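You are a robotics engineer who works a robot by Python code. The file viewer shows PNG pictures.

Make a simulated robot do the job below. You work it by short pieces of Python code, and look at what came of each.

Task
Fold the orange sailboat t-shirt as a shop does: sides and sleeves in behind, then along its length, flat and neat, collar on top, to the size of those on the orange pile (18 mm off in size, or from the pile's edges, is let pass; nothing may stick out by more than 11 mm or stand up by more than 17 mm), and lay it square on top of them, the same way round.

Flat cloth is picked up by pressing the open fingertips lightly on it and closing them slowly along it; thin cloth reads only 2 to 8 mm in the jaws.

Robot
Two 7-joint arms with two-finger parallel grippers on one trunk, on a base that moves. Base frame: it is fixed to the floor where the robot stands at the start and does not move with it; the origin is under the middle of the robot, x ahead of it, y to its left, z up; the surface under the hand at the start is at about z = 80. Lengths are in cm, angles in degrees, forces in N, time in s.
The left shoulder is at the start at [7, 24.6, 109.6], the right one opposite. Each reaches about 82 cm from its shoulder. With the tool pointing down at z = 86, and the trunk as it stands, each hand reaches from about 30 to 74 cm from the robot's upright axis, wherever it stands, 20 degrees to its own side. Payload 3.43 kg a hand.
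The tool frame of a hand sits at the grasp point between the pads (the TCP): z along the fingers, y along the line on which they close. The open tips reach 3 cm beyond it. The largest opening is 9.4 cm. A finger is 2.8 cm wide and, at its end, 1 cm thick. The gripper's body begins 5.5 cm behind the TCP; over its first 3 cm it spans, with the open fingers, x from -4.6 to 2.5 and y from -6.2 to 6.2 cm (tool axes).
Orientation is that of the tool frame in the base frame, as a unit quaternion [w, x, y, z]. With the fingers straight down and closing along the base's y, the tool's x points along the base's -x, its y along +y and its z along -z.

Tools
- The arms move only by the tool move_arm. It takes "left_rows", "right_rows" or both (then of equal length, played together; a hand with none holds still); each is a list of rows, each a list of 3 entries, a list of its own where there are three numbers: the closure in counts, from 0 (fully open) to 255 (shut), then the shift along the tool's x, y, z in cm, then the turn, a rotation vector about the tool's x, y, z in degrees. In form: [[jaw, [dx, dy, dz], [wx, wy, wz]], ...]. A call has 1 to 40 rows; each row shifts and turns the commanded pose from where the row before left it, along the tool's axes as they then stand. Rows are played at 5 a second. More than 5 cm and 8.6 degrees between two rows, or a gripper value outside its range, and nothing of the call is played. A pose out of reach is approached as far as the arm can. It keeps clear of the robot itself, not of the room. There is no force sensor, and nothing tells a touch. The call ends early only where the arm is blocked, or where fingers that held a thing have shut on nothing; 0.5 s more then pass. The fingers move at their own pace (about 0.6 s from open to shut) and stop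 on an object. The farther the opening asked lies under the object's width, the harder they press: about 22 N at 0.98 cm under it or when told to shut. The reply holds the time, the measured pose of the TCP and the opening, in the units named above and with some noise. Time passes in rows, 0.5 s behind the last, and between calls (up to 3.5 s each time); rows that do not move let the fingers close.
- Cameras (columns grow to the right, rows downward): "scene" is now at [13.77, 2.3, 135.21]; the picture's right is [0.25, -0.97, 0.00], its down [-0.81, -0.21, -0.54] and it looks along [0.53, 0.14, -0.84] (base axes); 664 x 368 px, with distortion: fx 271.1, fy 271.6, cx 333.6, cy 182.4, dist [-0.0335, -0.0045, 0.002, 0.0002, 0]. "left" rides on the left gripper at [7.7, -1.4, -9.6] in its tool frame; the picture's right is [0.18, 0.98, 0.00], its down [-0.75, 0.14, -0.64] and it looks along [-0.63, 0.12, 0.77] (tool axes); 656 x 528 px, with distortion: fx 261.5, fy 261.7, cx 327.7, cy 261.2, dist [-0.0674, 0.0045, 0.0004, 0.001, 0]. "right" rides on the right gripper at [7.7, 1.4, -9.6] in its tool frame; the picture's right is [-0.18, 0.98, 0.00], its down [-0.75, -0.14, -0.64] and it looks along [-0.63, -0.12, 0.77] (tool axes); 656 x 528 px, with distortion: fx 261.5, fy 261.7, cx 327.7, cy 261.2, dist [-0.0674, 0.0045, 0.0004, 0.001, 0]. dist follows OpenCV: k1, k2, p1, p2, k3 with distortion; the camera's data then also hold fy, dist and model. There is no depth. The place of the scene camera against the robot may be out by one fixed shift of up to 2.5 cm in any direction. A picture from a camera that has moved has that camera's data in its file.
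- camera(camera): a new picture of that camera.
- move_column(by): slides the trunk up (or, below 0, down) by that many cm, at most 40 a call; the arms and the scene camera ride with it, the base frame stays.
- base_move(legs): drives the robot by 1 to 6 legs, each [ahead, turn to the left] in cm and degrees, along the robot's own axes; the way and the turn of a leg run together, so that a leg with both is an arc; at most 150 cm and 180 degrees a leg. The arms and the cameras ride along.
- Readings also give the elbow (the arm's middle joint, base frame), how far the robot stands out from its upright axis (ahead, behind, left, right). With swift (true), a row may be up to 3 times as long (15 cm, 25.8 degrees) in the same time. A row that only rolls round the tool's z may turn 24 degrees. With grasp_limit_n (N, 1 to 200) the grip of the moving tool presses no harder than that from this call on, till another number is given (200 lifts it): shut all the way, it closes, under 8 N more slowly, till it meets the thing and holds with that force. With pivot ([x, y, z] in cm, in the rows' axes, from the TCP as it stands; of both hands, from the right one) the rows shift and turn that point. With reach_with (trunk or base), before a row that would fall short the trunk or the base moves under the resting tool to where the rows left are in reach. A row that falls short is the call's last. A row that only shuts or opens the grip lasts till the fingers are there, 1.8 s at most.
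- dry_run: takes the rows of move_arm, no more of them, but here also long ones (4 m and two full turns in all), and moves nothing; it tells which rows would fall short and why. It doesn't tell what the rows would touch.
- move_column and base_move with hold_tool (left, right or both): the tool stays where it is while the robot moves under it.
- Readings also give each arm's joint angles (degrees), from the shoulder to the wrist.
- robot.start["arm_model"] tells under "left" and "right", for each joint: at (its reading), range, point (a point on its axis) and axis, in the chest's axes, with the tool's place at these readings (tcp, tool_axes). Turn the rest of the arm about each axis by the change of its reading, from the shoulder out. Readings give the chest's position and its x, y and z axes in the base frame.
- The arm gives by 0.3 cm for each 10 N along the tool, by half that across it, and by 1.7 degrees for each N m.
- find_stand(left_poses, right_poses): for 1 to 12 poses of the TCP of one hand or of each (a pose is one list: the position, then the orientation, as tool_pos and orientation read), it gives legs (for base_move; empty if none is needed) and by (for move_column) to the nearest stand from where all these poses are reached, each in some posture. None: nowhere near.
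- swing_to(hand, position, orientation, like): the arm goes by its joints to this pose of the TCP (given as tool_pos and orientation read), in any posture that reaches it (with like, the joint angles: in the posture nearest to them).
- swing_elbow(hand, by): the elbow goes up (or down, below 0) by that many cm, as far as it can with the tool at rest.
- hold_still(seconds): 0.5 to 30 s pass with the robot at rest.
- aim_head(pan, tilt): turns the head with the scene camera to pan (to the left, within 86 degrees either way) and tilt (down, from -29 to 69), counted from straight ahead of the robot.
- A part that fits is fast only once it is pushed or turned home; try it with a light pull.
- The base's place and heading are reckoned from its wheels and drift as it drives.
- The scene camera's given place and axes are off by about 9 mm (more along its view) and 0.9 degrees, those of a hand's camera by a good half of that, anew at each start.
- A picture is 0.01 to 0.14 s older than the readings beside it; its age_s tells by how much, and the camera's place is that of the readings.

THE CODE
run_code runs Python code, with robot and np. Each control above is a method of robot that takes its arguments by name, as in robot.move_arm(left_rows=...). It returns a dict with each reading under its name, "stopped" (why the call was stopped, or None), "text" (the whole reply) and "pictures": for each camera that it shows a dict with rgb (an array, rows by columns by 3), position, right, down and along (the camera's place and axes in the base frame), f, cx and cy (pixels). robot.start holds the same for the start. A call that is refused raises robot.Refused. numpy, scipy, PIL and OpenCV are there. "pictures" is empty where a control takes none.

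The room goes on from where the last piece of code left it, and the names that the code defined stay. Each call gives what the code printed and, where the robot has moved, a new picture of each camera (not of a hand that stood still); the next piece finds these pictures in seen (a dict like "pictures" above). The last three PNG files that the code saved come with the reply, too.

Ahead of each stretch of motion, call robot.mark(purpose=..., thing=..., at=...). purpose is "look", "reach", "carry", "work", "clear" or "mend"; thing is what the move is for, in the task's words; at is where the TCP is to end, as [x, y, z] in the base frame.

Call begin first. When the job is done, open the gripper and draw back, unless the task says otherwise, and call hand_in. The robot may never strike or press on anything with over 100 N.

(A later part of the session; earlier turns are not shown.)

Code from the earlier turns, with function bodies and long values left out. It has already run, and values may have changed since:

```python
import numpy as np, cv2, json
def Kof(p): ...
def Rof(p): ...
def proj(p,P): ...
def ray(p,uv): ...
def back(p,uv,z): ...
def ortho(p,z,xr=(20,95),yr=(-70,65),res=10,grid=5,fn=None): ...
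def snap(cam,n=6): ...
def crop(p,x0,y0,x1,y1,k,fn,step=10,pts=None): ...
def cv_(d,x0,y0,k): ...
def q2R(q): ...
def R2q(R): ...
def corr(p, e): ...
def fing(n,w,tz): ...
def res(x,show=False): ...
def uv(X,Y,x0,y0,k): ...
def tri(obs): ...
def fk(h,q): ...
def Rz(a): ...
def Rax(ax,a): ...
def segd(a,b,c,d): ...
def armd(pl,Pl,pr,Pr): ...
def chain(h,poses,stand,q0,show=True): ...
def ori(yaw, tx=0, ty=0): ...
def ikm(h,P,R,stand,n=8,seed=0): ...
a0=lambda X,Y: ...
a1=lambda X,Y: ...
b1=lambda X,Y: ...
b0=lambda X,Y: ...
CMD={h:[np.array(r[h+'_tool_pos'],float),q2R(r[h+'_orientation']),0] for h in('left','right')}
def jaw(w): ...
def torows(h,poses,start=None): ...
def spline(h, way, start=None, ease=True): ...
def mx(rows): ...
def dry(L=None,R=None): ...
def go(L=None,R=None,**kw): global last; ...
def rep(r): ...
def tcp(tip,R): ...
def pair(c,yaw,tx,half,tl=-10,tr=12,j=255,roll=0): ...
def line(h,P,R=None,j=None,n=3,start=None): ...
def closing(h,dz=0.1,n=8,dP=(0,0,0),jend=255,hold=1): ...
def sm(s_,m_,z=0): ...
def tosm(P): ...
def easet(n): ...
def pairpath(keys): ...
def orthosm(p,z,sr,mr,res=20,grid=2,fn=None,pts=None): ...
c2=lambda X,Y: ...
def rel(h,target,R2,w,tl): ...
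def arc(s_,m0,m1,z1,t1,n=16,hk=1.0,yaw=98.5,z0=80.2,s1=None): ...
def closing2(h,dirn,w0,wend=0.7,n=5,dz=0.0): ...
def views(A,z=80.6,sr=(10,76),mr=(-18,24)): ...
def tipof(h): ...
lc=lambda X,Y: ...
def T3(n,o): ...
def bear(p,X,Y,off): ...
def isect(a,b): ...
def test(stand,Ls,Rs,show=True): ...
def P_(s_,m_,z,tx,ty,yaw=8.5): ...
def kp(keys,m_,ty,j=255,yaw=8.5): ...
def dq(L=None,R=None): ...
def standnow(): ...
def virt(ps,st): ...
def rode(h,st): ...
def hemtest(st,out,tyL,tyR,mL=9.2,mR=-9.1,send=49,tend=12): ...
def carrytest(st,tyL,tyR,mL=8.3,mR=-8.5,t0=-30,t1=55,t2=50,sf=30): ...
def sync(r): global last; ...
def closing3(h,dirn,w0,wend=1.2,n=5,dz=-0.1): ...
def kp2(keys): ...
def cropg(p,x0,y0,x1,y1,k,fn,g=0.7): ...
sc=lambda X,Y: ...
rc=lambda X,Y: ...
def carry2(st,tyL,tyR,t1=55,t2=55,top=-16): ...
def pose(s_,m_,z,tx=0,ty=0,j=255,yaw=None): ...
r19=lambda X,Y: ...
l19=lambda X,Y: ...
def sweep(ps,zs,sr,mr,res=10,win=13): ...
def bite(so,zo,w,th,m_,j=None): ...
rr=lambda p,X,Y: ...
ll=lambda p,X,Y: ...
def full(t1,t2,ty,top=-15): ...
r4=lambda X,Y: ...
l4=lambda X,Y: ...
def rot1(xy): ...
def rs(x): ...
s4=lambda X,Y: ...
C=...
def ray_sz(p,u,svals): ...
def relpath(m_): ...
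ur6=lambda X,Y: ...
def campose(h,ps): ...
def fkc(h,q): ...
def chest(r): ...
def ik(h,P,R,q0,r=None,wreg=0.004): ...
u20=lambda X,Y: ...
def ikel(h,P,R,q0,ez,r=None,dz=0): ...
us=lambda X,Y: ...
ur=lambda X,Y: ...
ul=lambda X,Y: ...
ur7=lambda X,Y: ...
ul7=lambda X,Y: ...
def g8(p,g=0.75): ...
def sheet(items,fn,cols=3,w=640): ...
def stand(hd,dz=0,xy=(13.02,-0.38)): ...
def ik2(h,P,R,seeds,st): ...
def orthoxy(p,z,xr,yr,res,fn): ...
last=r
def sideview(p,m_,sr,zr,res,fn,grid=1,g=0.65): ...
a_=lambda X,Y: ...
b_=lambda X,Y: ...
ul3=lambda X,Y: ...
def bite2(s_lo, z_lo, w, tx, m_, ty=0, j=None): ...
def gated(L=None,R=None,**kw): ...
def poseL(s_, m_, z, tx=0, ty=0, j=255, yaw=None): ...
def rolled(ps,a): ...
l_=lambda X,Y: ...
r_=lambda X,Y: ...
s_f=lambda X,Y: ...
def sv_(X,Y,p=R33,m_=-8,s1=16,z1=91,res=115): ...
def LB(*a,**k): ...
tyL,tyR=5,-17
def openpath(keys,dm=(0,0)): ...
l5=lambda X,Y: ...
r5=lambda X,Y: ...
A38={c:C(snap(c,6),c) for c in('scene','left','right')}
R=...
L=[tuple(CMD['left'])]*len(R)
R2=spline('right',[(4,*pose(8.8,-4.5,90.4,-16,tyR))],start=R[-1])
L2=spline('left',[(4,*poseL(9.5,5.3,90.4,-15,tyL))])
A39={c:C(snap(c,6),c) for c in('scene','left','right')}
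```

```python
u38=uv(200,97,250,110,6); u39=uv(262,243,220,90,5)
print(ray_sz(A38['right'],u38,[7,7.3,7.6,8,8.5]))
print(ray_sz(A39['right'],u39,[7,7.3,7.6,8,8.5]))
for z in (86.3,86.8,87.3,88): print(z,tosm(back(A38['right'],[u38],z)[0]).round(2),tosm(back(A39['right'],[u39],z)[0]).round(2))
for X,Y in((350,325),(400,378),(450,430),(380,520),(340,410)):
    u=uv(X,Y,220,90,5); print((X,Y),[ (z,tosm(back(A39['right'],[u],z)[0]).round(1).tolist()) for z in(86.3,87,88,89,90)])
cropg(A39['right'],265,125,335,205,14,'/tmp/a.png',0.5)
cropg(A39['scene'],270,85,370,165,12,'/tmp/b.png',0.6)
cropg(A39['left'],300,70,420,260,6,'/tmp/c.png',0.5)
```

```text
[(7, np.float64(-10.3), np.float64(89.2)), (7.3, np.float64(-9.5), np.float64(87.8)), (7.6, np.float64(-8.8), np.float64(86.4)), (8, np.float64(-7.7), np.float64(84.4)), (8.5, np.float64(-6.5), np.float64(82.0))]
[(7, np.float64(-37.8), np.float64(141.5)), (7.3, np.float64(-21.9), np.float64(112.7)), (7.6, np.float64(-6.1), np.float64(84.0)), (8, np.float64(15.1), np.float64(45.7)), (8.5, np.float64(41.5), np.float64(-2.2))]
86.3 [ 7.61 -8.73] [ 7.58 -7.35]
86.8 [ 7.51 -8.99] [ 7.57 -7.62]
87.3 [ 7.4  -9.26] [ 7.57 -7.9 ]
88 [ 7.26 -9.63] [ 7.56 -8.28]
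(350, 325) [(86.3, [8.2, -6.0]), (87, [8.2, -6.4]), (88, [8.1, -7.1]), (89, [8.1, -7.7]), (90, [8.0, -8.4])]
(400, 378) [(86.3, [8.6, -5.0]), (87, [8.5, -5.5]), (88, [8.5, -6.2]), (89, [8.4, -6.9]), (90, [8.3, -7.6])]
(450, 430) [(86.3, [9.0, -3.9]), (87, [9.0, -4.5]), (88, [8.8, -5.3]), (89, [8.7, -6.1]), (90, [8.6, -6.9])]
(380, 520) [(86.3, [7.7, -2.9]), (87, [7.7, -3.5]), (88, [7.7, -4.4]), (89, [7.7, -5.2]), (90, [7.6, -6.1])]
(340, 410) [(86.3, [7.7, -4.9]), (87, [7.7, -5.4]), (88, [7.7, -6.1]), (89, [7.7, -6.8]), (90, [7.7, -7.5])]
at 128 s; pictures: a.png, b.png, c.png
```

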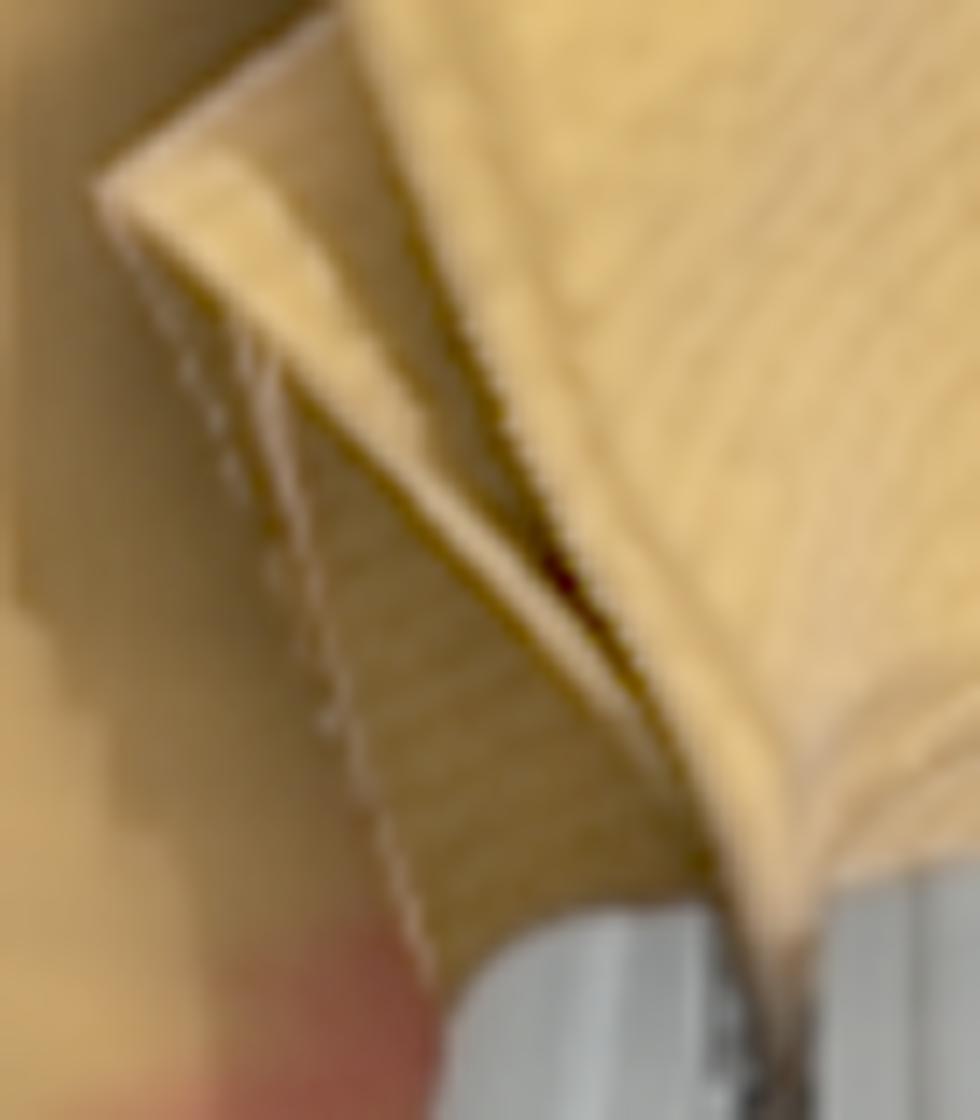

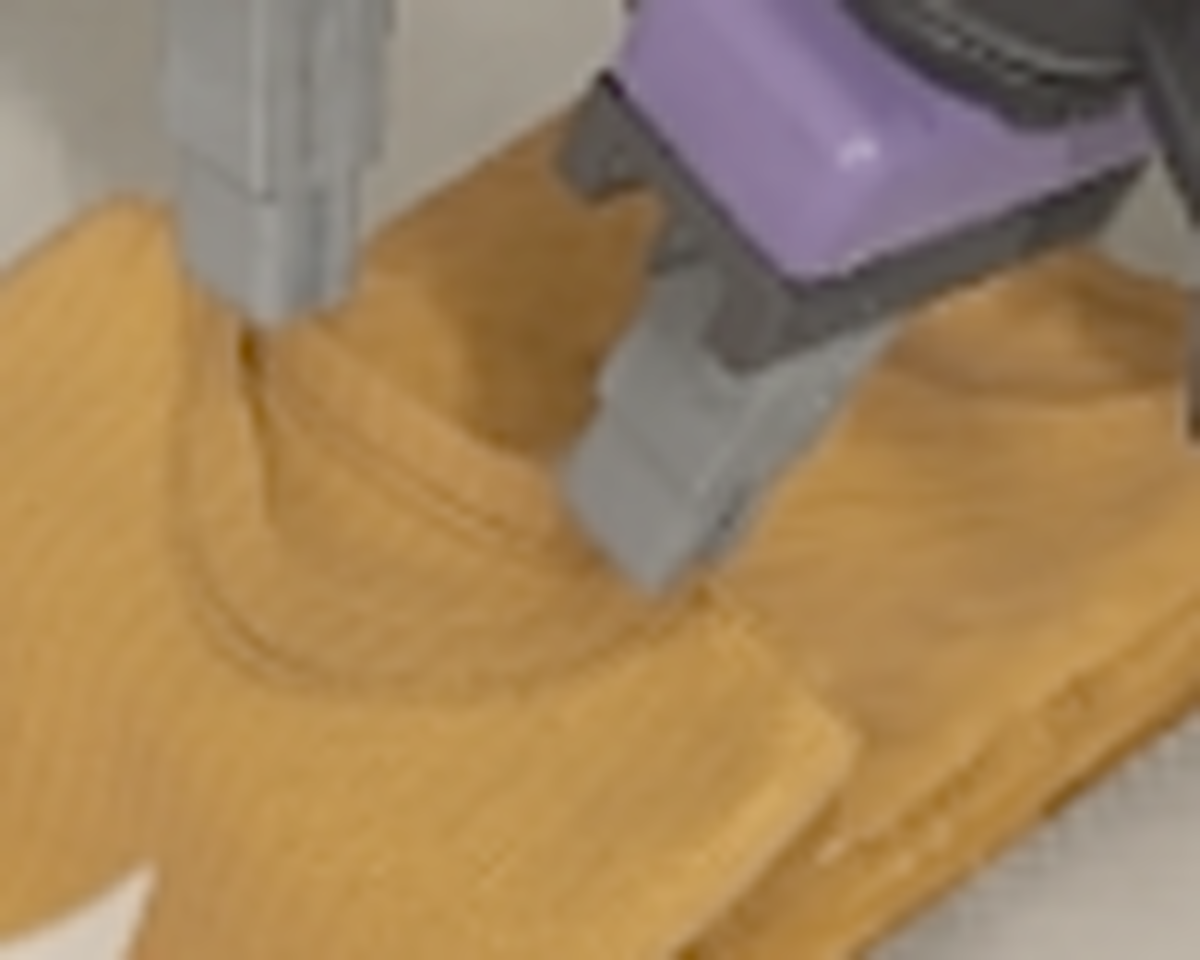

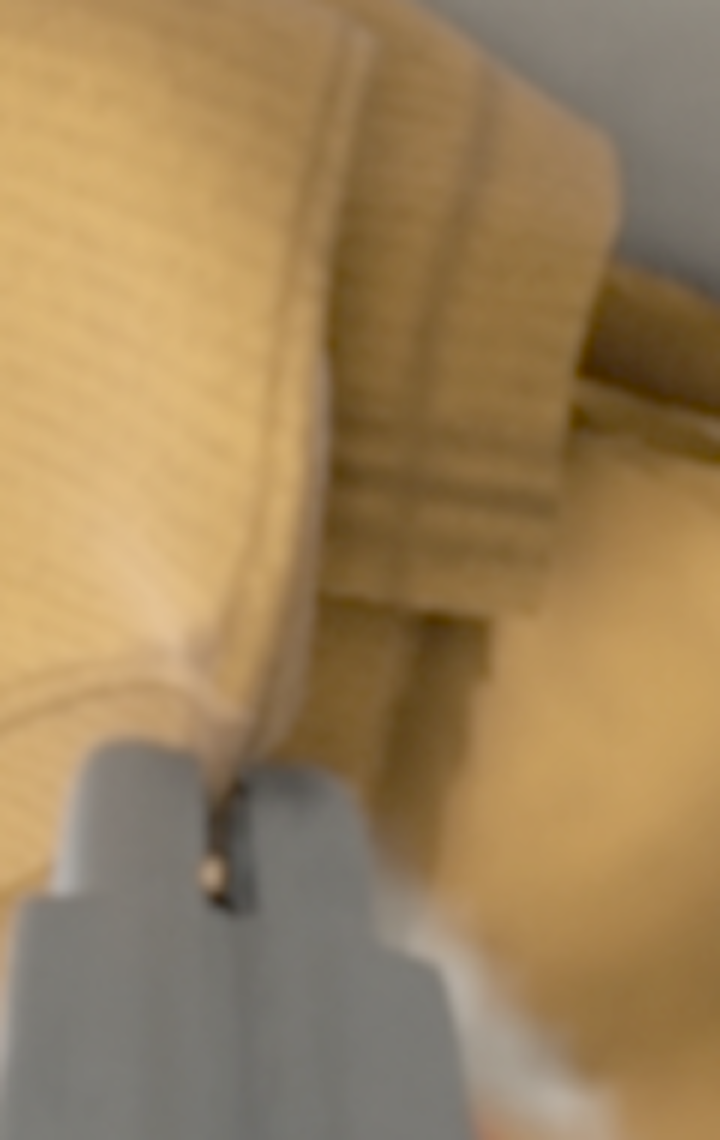

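```python
robot.mark(purpose="mend",thing="orange sailboat t-shirt",at=[float(v) for v in pose(10,-4.6,93,-14,tyR)[0]])
r=gated(spline('left',[(4,*poseL(10.8,5.4,93,-13,tyL))]),spline('right',[(4,*pose(10,-4.6,93,-14,tyR))]))
A40={c:C(snap(c,6),c) for c in('scene','left','right')}
sheet([(40,'left'),(40,'right')],'/tmp/a.png',cols=2,w=950)
cropg(A40['right'],220,90,400,310,5,'/tmp/b.png',0.6)
```

```text
every row is in reach {'left': (np.float64(1.09), np.float64(0.74)), 'right': (np.float64(1.08), np.float64(0.74))}
t 129.3 stopped None chest [13.02, -0.38, 109.54]
left [ 67.32 -33.62  95.99] off [-0.11 -0.02  0.08] [ 0.1 -0.2 -0.1] w 0.25 q [123.9, 11.5, 24.1, 59.5, 4.9, -101.5, -73.3] elbow [55.8, -8.3, 123.2]
right [ 56.44 -35.88  95.84] off [-0.05 -0.01  0.06] [ 0.5 -0.2  0. ] w 0.28 q [96.3, -1.0, 87.1, 57.6, -42.3, -88.1, 24.4] elbow [17.9, -41.6, 112.6]
at 129 s; pictures: scene, right, left, a.png, b.png
```

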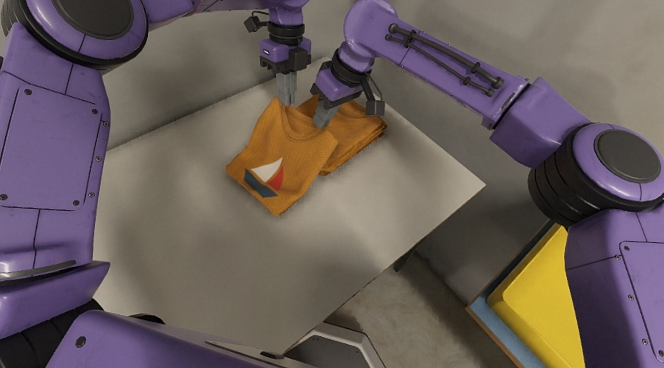

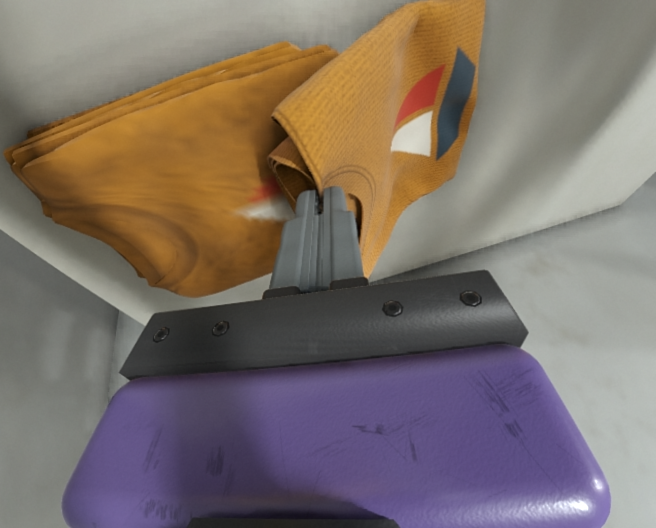

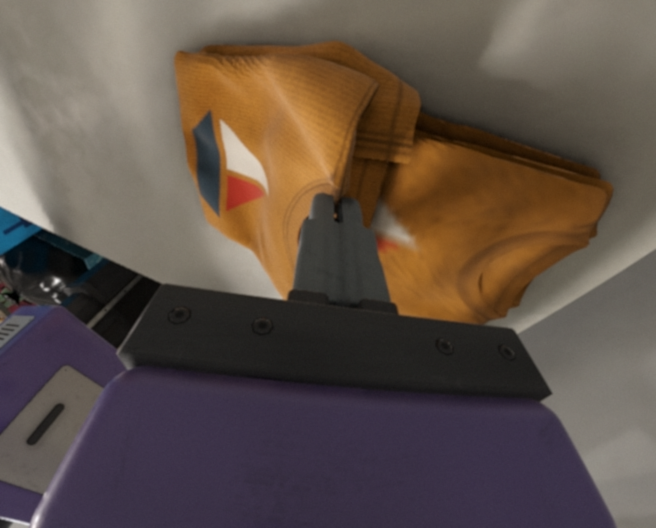

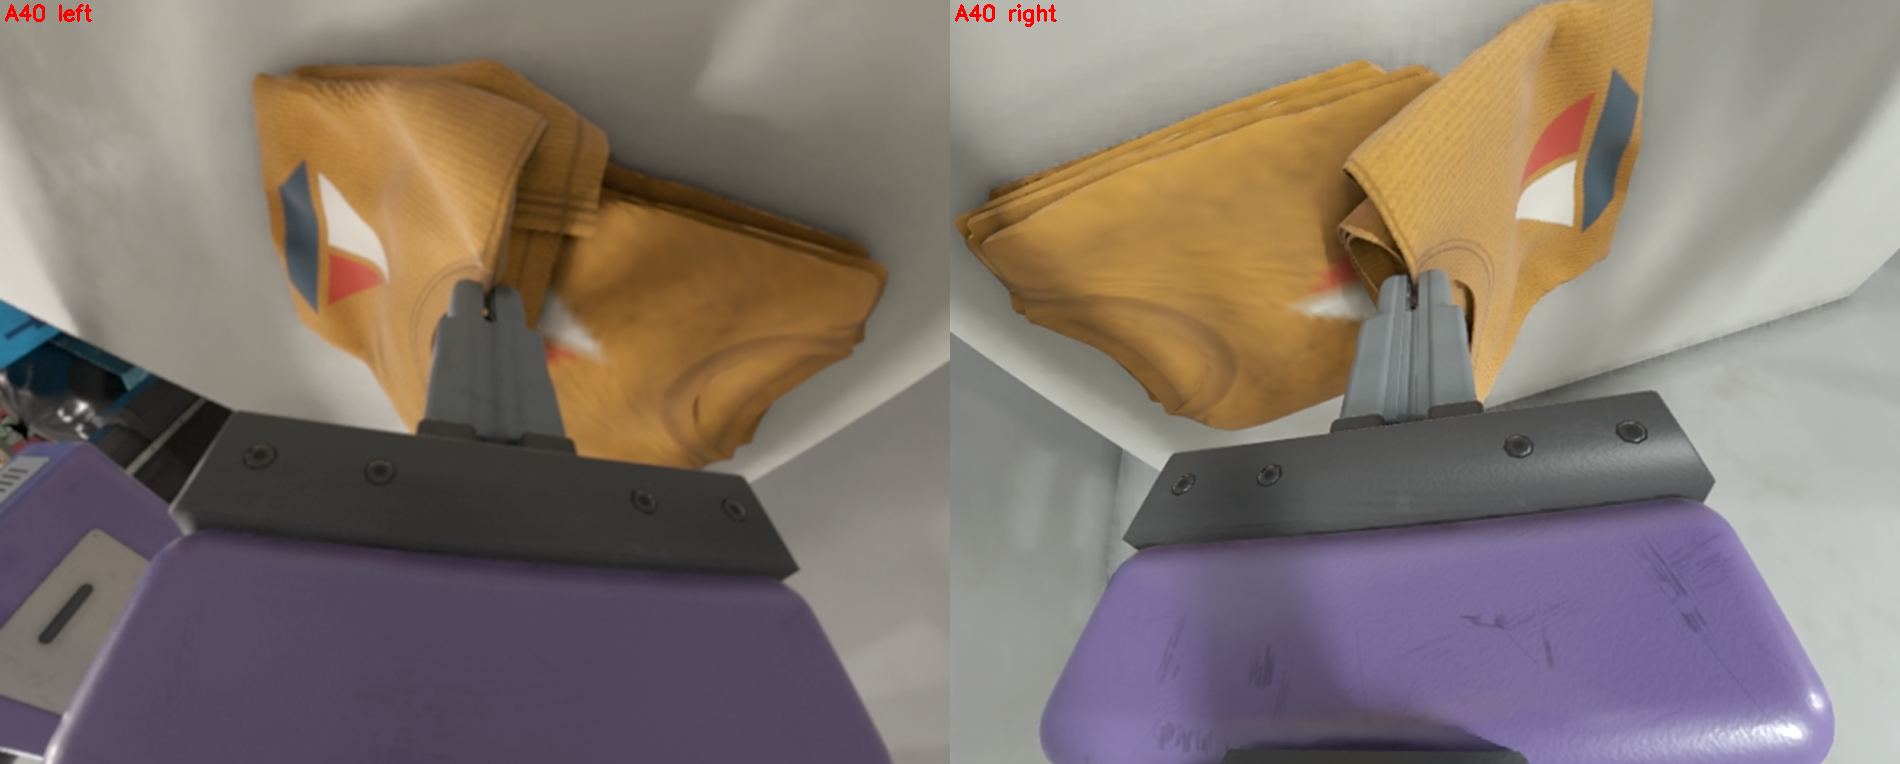

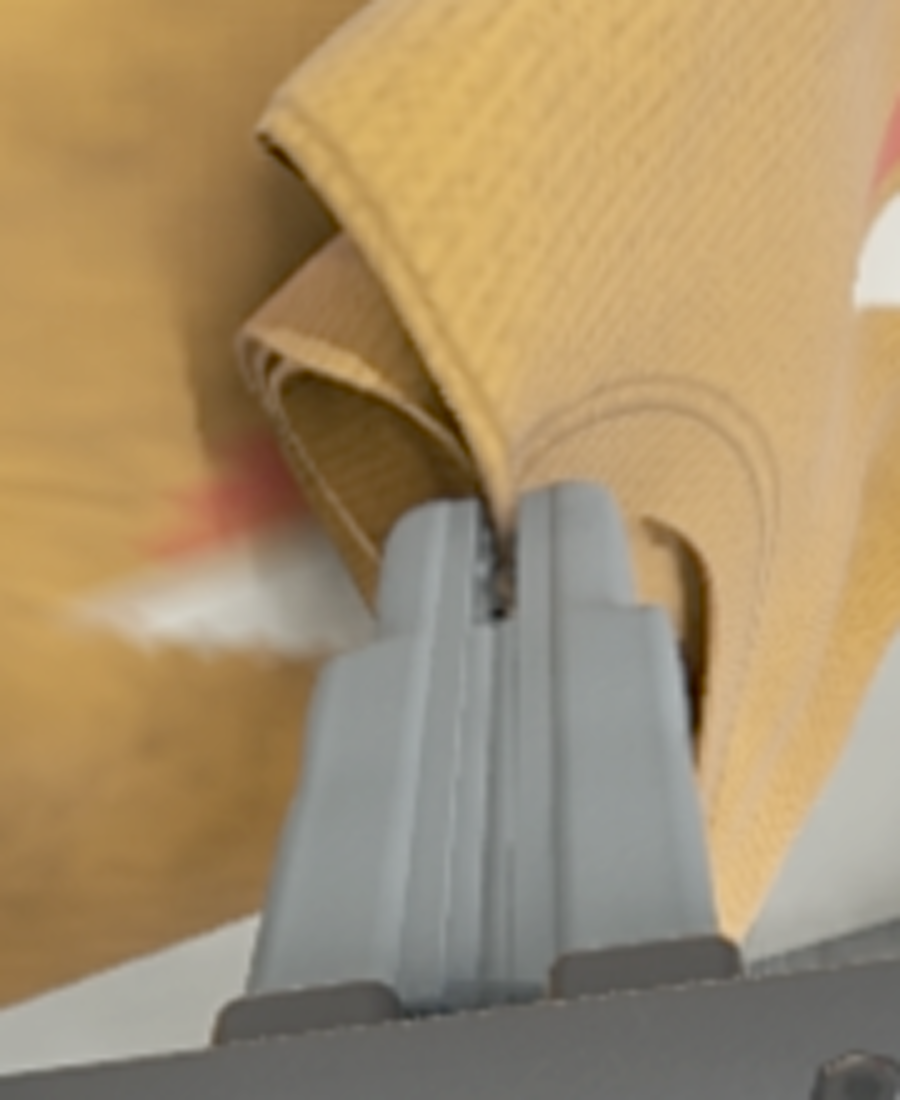

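```python
robot.mark(purpose="mend",thing="orange sailboat t-shirt",at=[float(v) for v in pose(10.5,-4.4,93.5,-12,tyR)[0]])
R=spline('right',[(5,*pose(7.9,-4.4,88.7,-18,tyR))])
L=spline('left',[(5,*poseL(10.6,5.3,92.3,-13,tyL))])
Ro=[pose(7.8,-4.4,88.8,-18,tyR,jaw(1.4)),pose(7.8,-4.4,89.0,-18,tyR,jaw(2.4)),pose(7.8,-4.4,89.6,-17,tyR,jaw(2.6))]
R+=Ro; L+=[L[-1]]*3
R2=spline('right',[(3,*pose(8.0,-4.4,92.3,-15,tyR,jaw(2.6))),(7,*pose(10.5,-4.4,94.5,-12,tyR,jaw(2.6)))],start=R[-1])
L2=spline('left',[(2,*poseL(10.9,5.3,92.6,-13,tyL)),(7,*poseL(14,5.4,95.2,-11,tyL))],start=L[-1])
r=gated(L+L2,R+R2)
A41={c:C(snap(c,6),c) for c in('scene','left','right')}
sheet([(41,'left'),(41,'right')],'/tmp/a.png',cols=2,w=950)
cropg(A41['right'],220,90,420,310,5,'/tmp/b.png',0.6)
cropg(A41['scene'],220,70,400,220,8,'/tmp/c.png',0.6)
```

```text
every row is in reach {'left': (np.float64(1.21), np.float64(0.52)), 'right': (np.float64(1.47), np.float64(1.19))}
t 132.7 stopped None chest [13.03, -0.38, 109.56]
left [ 66.94 -30.29  98.19] off [-0.06  0.04  0.06] [ 0.  -0.2 -0.2] w 0.25 q [133.2, 16.8, 22.6, 72.4, 1.3, -96.0, -74.6] elbow [56.2, -4.3, 126.8]
right [ 56.6  -35.25  97.36] off [-0.01  0.    0.05] [ 0.3 -0.2 -0.3] w 2.41 q [97.9, -1.5, 87.9, 58.9, -43.8, -89.1, 27.1] elbow [18.0, -41.4, 113.4]
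at 133 s; pictures: scene, right, left, a.png, b.png, c.png
```

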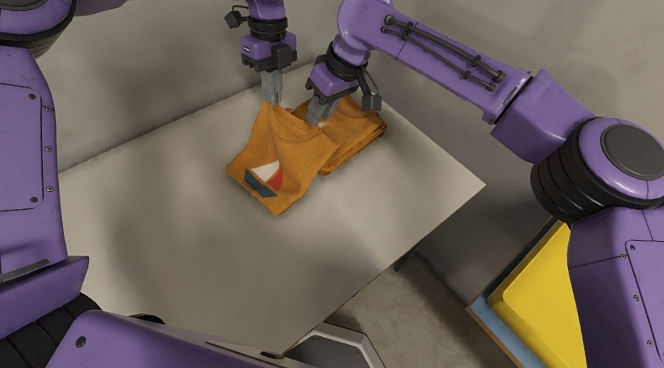

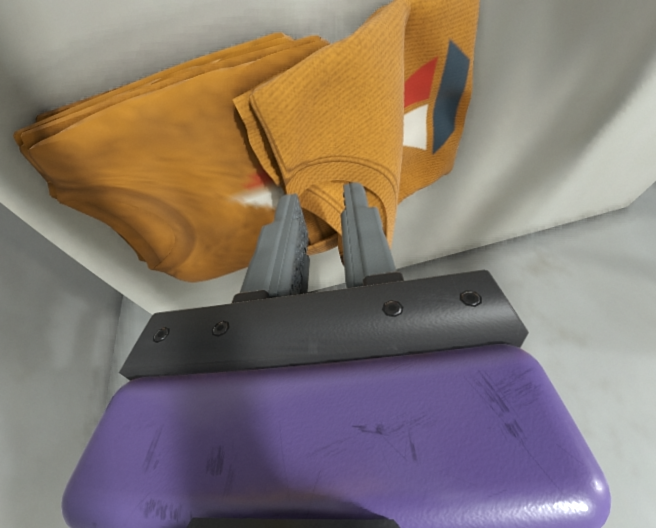

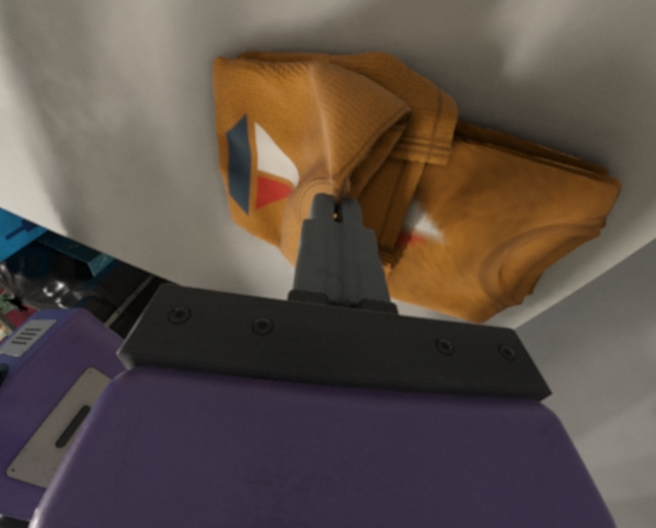

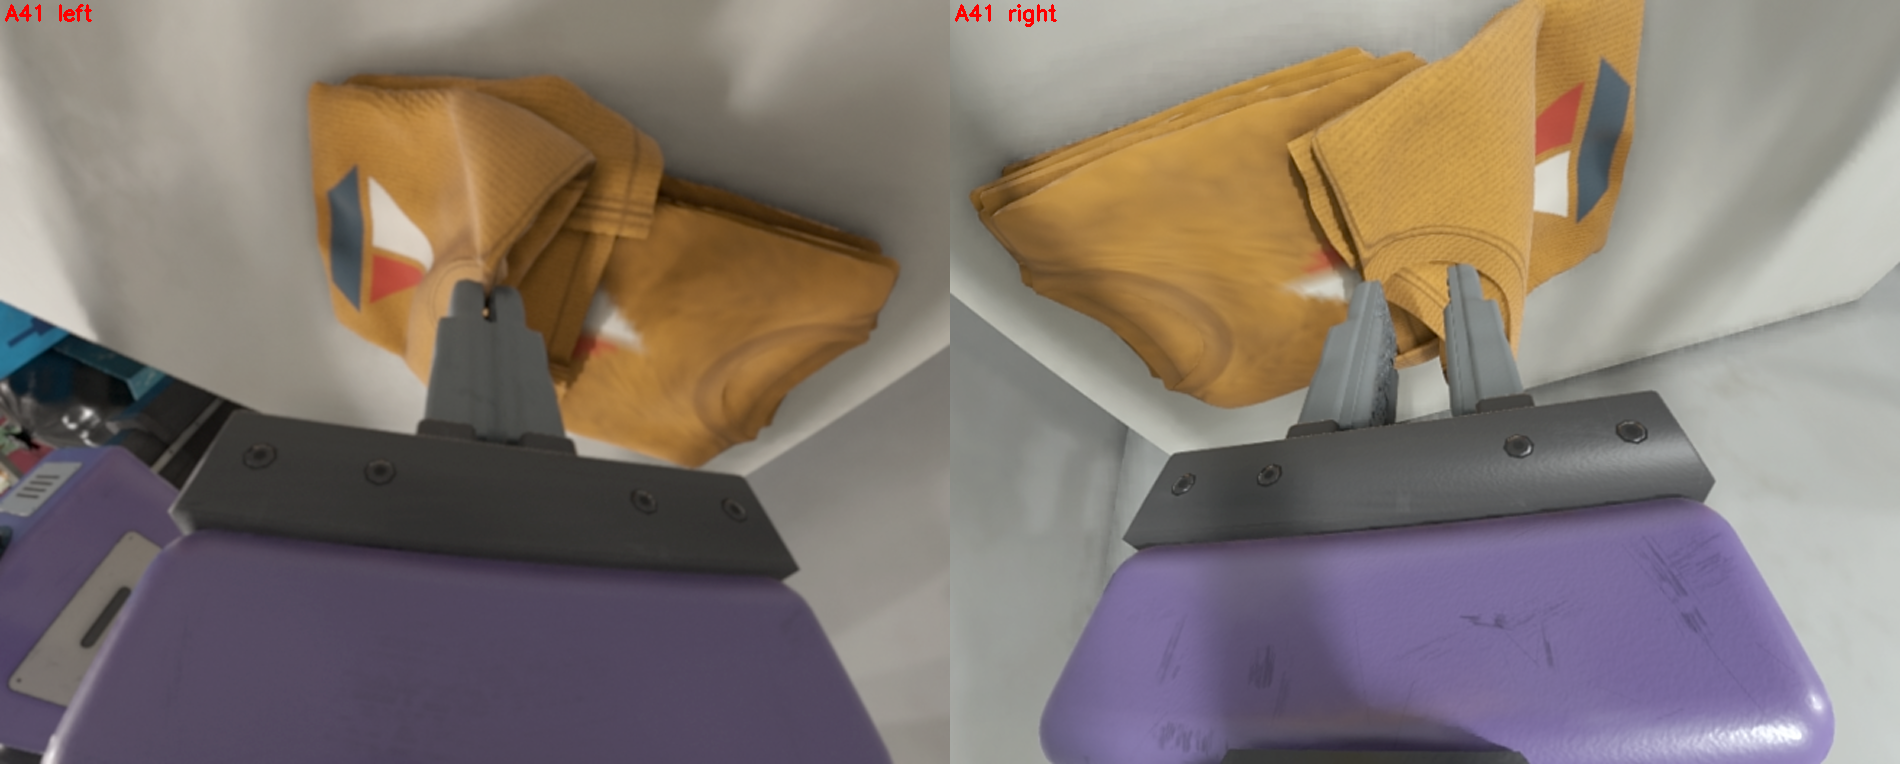

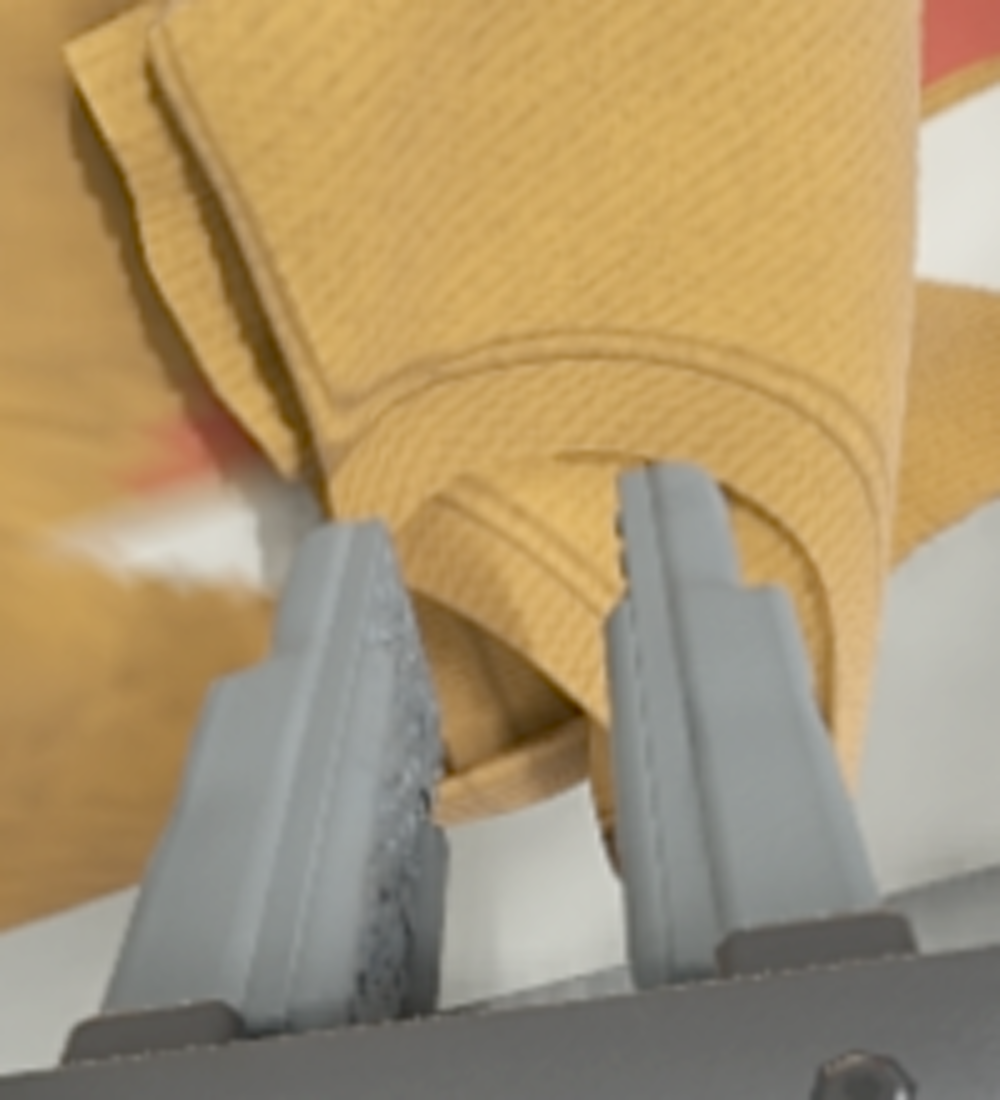

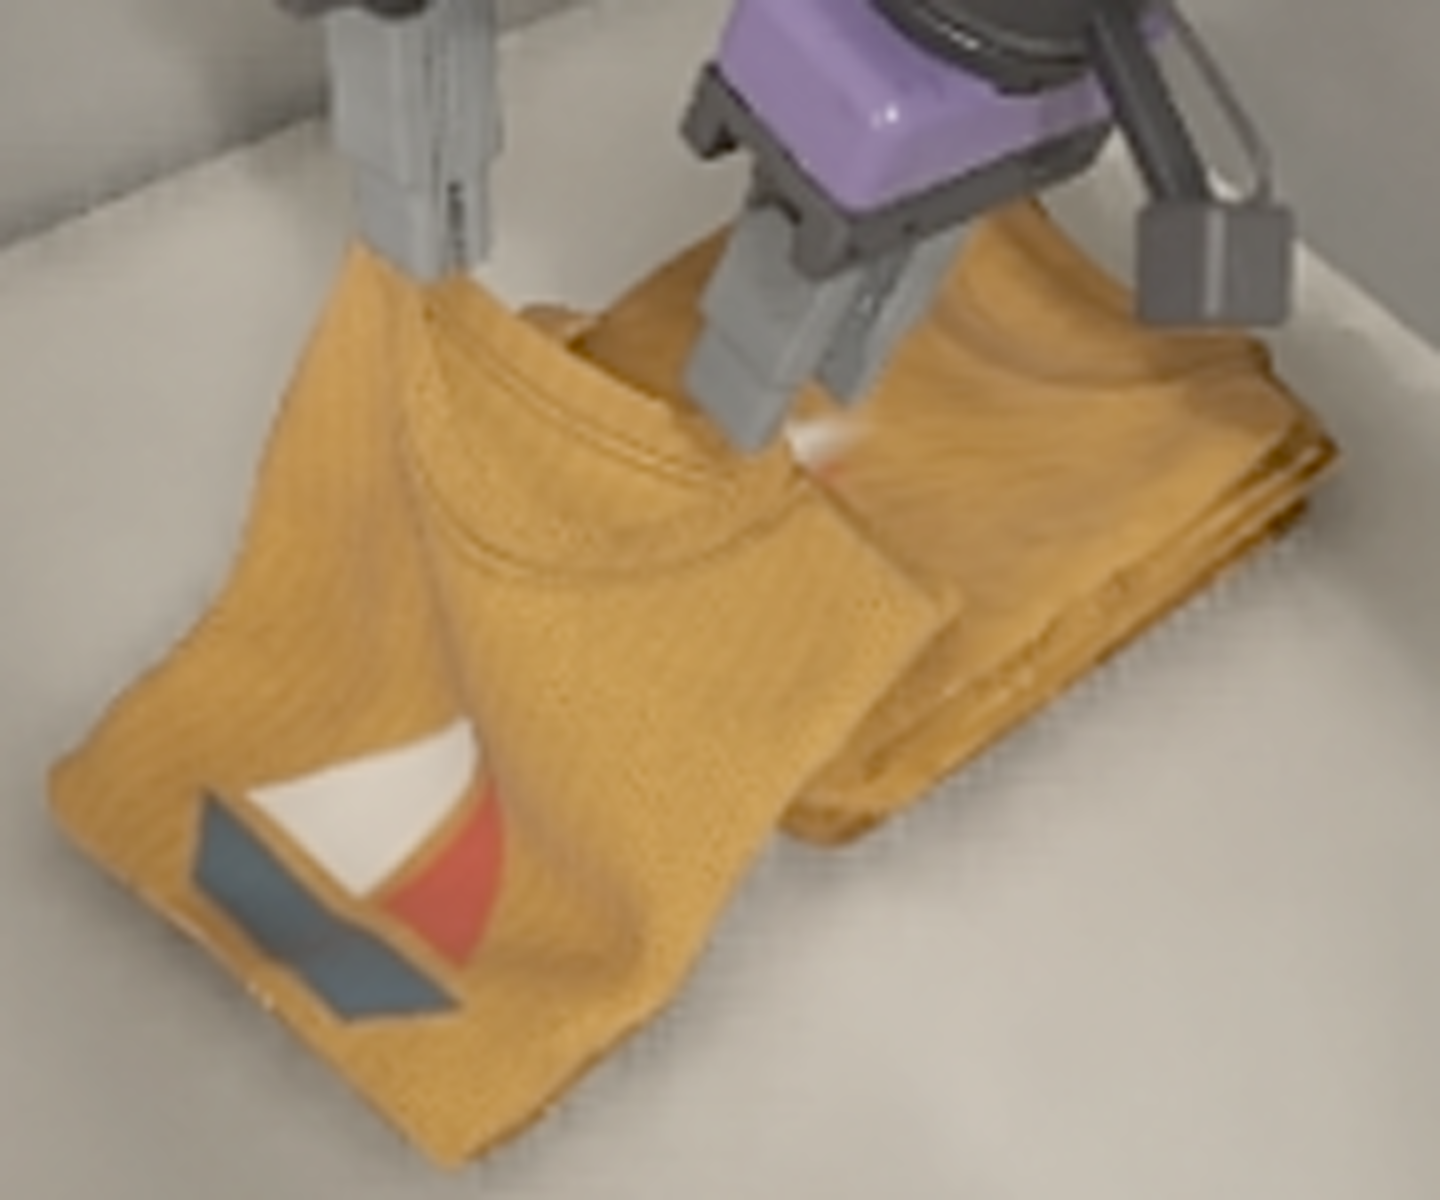

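```python
pr,ps,pl=A41['right'],A41['scene'],A41['left']
ur=lambda X,Y:uv(X,Y,220,90,5); us=lambda X,Y:uv(X,Y,220,70,8)
T3('seam junction',[(pr,ur(335,420)),(ps,us(812,478))])
T3('near shoulder',[(pr,ur(150,40)),(ps,us(958,600))])
T3('rib cross',[(pr,ur(450,480)),(ps,us(735,480))])
for X,Y in((65,48),(150,270),(290,478)): print('hem',[ (z,tosm(back(pr,[ur(X,Y)],z)[0]).round(1).tolist()) for z in(86.3,87,88)])
# back rib top edge: intersect the rays of scene points with the plane through right-camera edge
e=[ur(415,592),ur(500,640),ur(600,720)]
d0=ray(pr,[e[0]])[0]; d1=ray(pr,[e[2]])[0]; n=np.cross(d0,d1)
for X,Y in((480,290),(540,335),(600,370),(665,405),(700,425)):
    d=ray(ps,[us(X,Y)])[0]; t=((pr['position']-ps['position'])@n)/(d@n); P=ps['position']+t*d; print((X,Y),tosm(P).round(1),P[2].round(1), proj(pr,P).round(0))
print(tosm(tipof('left')),tipof('left')[2])
cropg(pl,300,60,480,290,5,'/tmp/a.png',0.5)
```

```text
seam junction [ 9.03 -4.16] z 89.85 err 0.0
near shoulder [ 8.5  -9.07] z 88.48 err 3.4
rib cross [10.29 -2.3 ] z 89.43 err 1.1
hem [(86.3, [7.3, -8.3]), (87, [7.4, -8.5]), (88, [7.6, -8.9])]
hem [(86.3, [7.1, -5.1]), (87, [7.2, -5.5]), (88, [7.4, -6.0])]
hem [(86.3, [7.8, -0.8]), (87, [7.8, -1.3]), (88, [7.9, -2.1])]
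(480, 290) [14.  3.] 95.2 [387. 266.]
(540, 335) [12.6  2.6] 93.0 [361. 248.]
(600, 370) [11.4  1.8] 91.4 [339. 233.]
(665, 405) [10.   0.8] 89.8 [316. 217.]
(700, 425) [9.2 0.3] 88.9 [303. 208.]
[14.   5.4] 95.2
at 133 s; pictures: a.png
```

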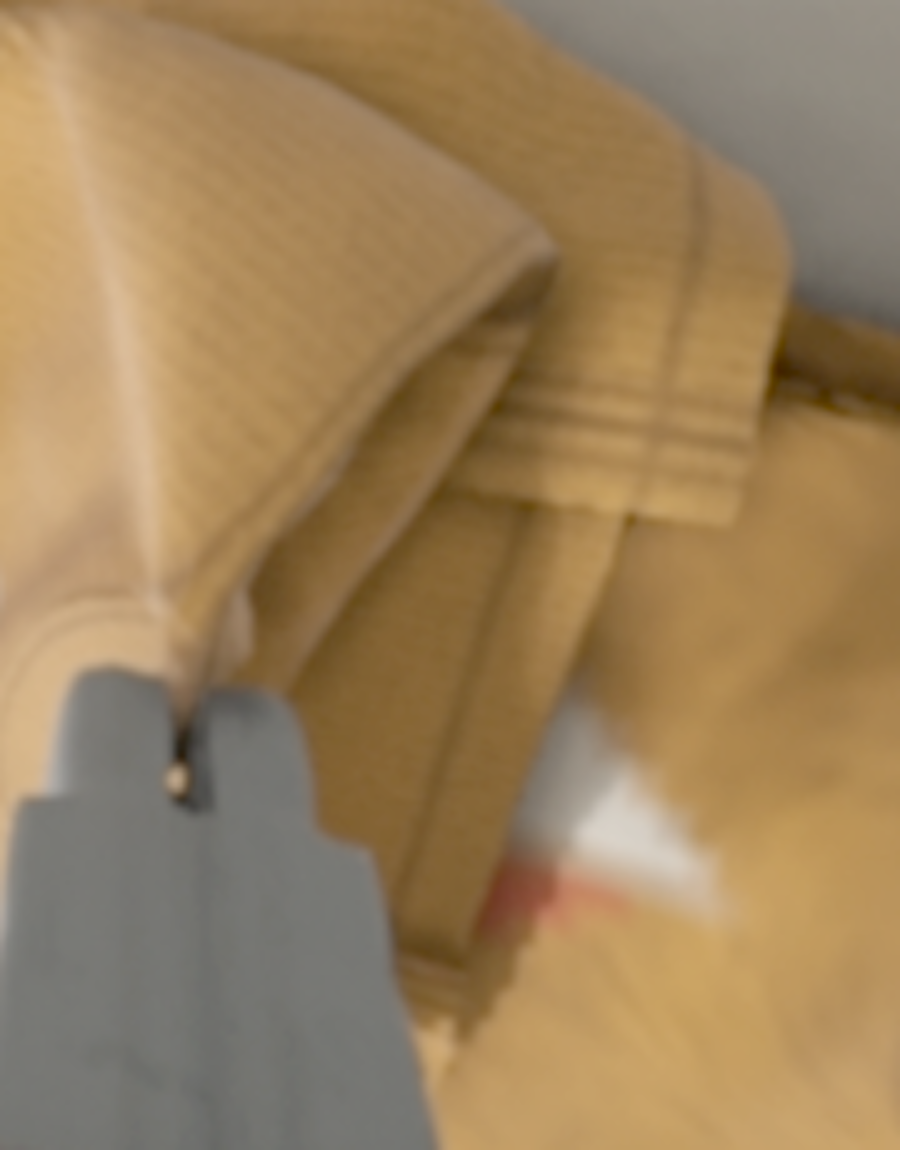

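```python
ul=lambda X,Y:uv(X,Y,300,60,5)
T3('hem flap corner',[(pr,ur(290,478)),(pl,ul(465,1015))])
T3('hem flap corner b',[(pr,ur(290,478)),(pl,ul(470,965))])
print(ray_sz(ps,us(788,448),[8,8.5,9,9.5,10]))
# epipolar helper: the front rib seam seen in both views
def curve3(pa,ua,pb,ub):
    ub=np.array(ub); tb=np.linspace(0,len(ub)-1,300); Ub=np.c_[np.interp(tb,np.arange(len(ub)),ub[:,0]),np.interp(tb,np.arange(len(ub)),ub[:,1])]
    for u in ua:
        best=min(((np.abs(tri([(pa,u),(pb,tuple(v))])[1]).max(),i) for i,v in enumerate(Ub[::3])))
        P=tri([(pa,u),(pb,tuple(Ub[::3][best[1]]))])[0]; print(np.round(u,0),tosm(P).round(1),P[2].round(1),'e',round(best[0],2))
curve3(pr,[ur(400,385),ur(480,352),ur(590,340),ur(700,355),ur(800,400),ur(870,470)],ps,[us(812,485),us(770,515),us(720,550),us(650,578),us(570,582),us(500,565),us(450,520),us(415,440)])
cropg(pl,340,220,440,310,10,'/tmp/a.png',0.5)
cropg(ps,285,95,345,150,18,'/tmp/b.png',0.6)
```

```text
hem flap corner [ 7.92 -2.4 ] z 88.46 err 0.8
hem flap corner b [ 7.94 -1.84] z 87.69 err 0.4
[(8, np.float64(-2.1), np.float64(88.8)), (8.5, np.float64(-2.6), np.float64(89.6)), (9, np.float64(-3.2), np.float64(90.3)), (9.5, np.float64(-3.7), np.float64(91.0)), (10, np.float64(-4.3), np.float64(91.8))]
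[300. 166.] [10.  -4.4] 89.9 e 0.0
[316. 160.] [11.1 -4.7] 90.4 e 0.6
[338. 158.] [12.9 -3.2] 88.6 e 0.1
[360. 160.] [14.5 -2.2] 88.5 e 0.2
[380. 170.] [16. -1.] 88.8 e 0.3
[394. 184.] [17.   0.4] 89.5 e 0.0
at 133 s; pictures: a.png, b.png
```

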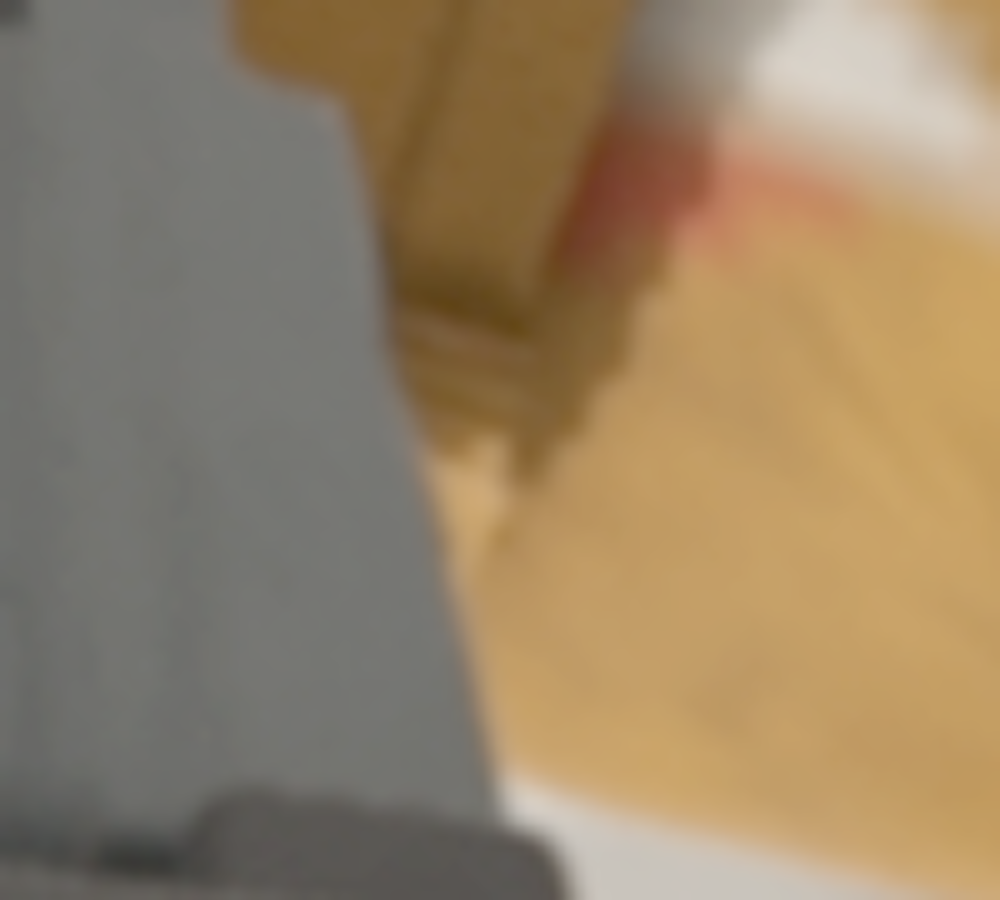

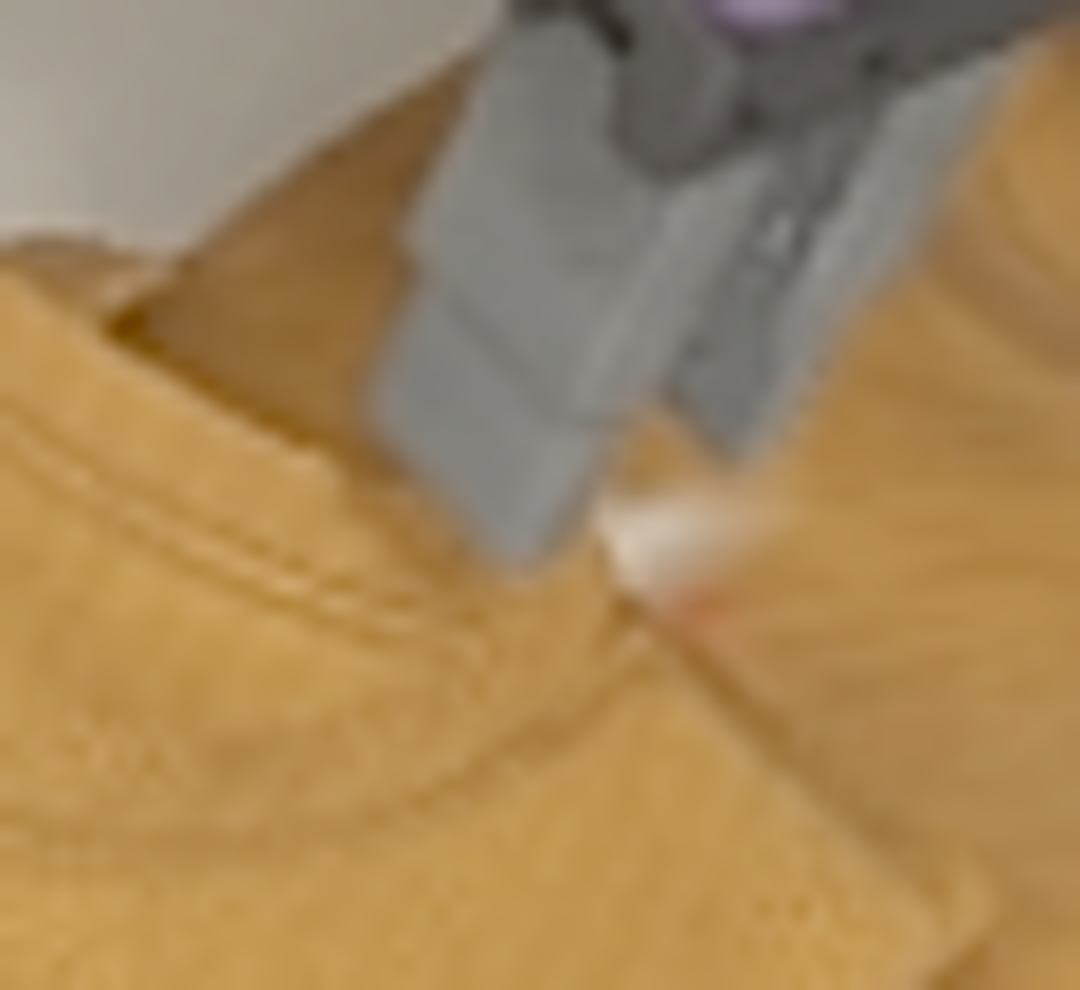

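```python
robot.mark(purpose="mend",thing="orange sailboat t-shirt",at=[float(v) for v in poseL(18,5.2,97.6,-10,tyL)[0]])
r=gated(spline('left',[(6,*poseL(18,5.2,97.6,-10,tyL))]),spline('right',[(6,*pose(8.6,-4.0,94.2,-38,-20,jaw(2.8)))]))
A42={c:C(snap(c,6),c) for c in('scene','left','right')}
sheet([(42,'left'),(42,'right')],'/tmp/a.png',cols=2,w=950)
cropg(A42['right'],220,90,460,310,5,'/tmp/b.png',0.6)
cropg(A42['scene'],220,70,400,220,8,'/tmp/c.png',0.6)
```

```text
every row is in reach {'left': (np.float64(1.08), np.float64(0.23)), 'right': (np.float64(0.73), np.float64(6.02))}
t 134.6 stopped None chest [13.04, -0.37, 109.54]
left [ 66.27 -26.33 100.58] off [-0.    0.01  0.04] [ 0.2 -0.2 -0.1] w 0.25 q [142.7, 21.7, 20.4, 83.5, -0.9, -94.2, -74.5] elbow [56.0, -0.0, 129.6]
right [ 57.19 -38.22  96.45] off [-0.07  0.01  0.03] [ 0.2 -0.4 -0. ] w 2.72 q [88.9, -7.7, 96.5, 31.3, -22.1, -103.0, 17.0] elbow [20.3, -39.2, 109.3]
at 135 s; pictures: scene, right, left, a.png, b.png, c.png
```

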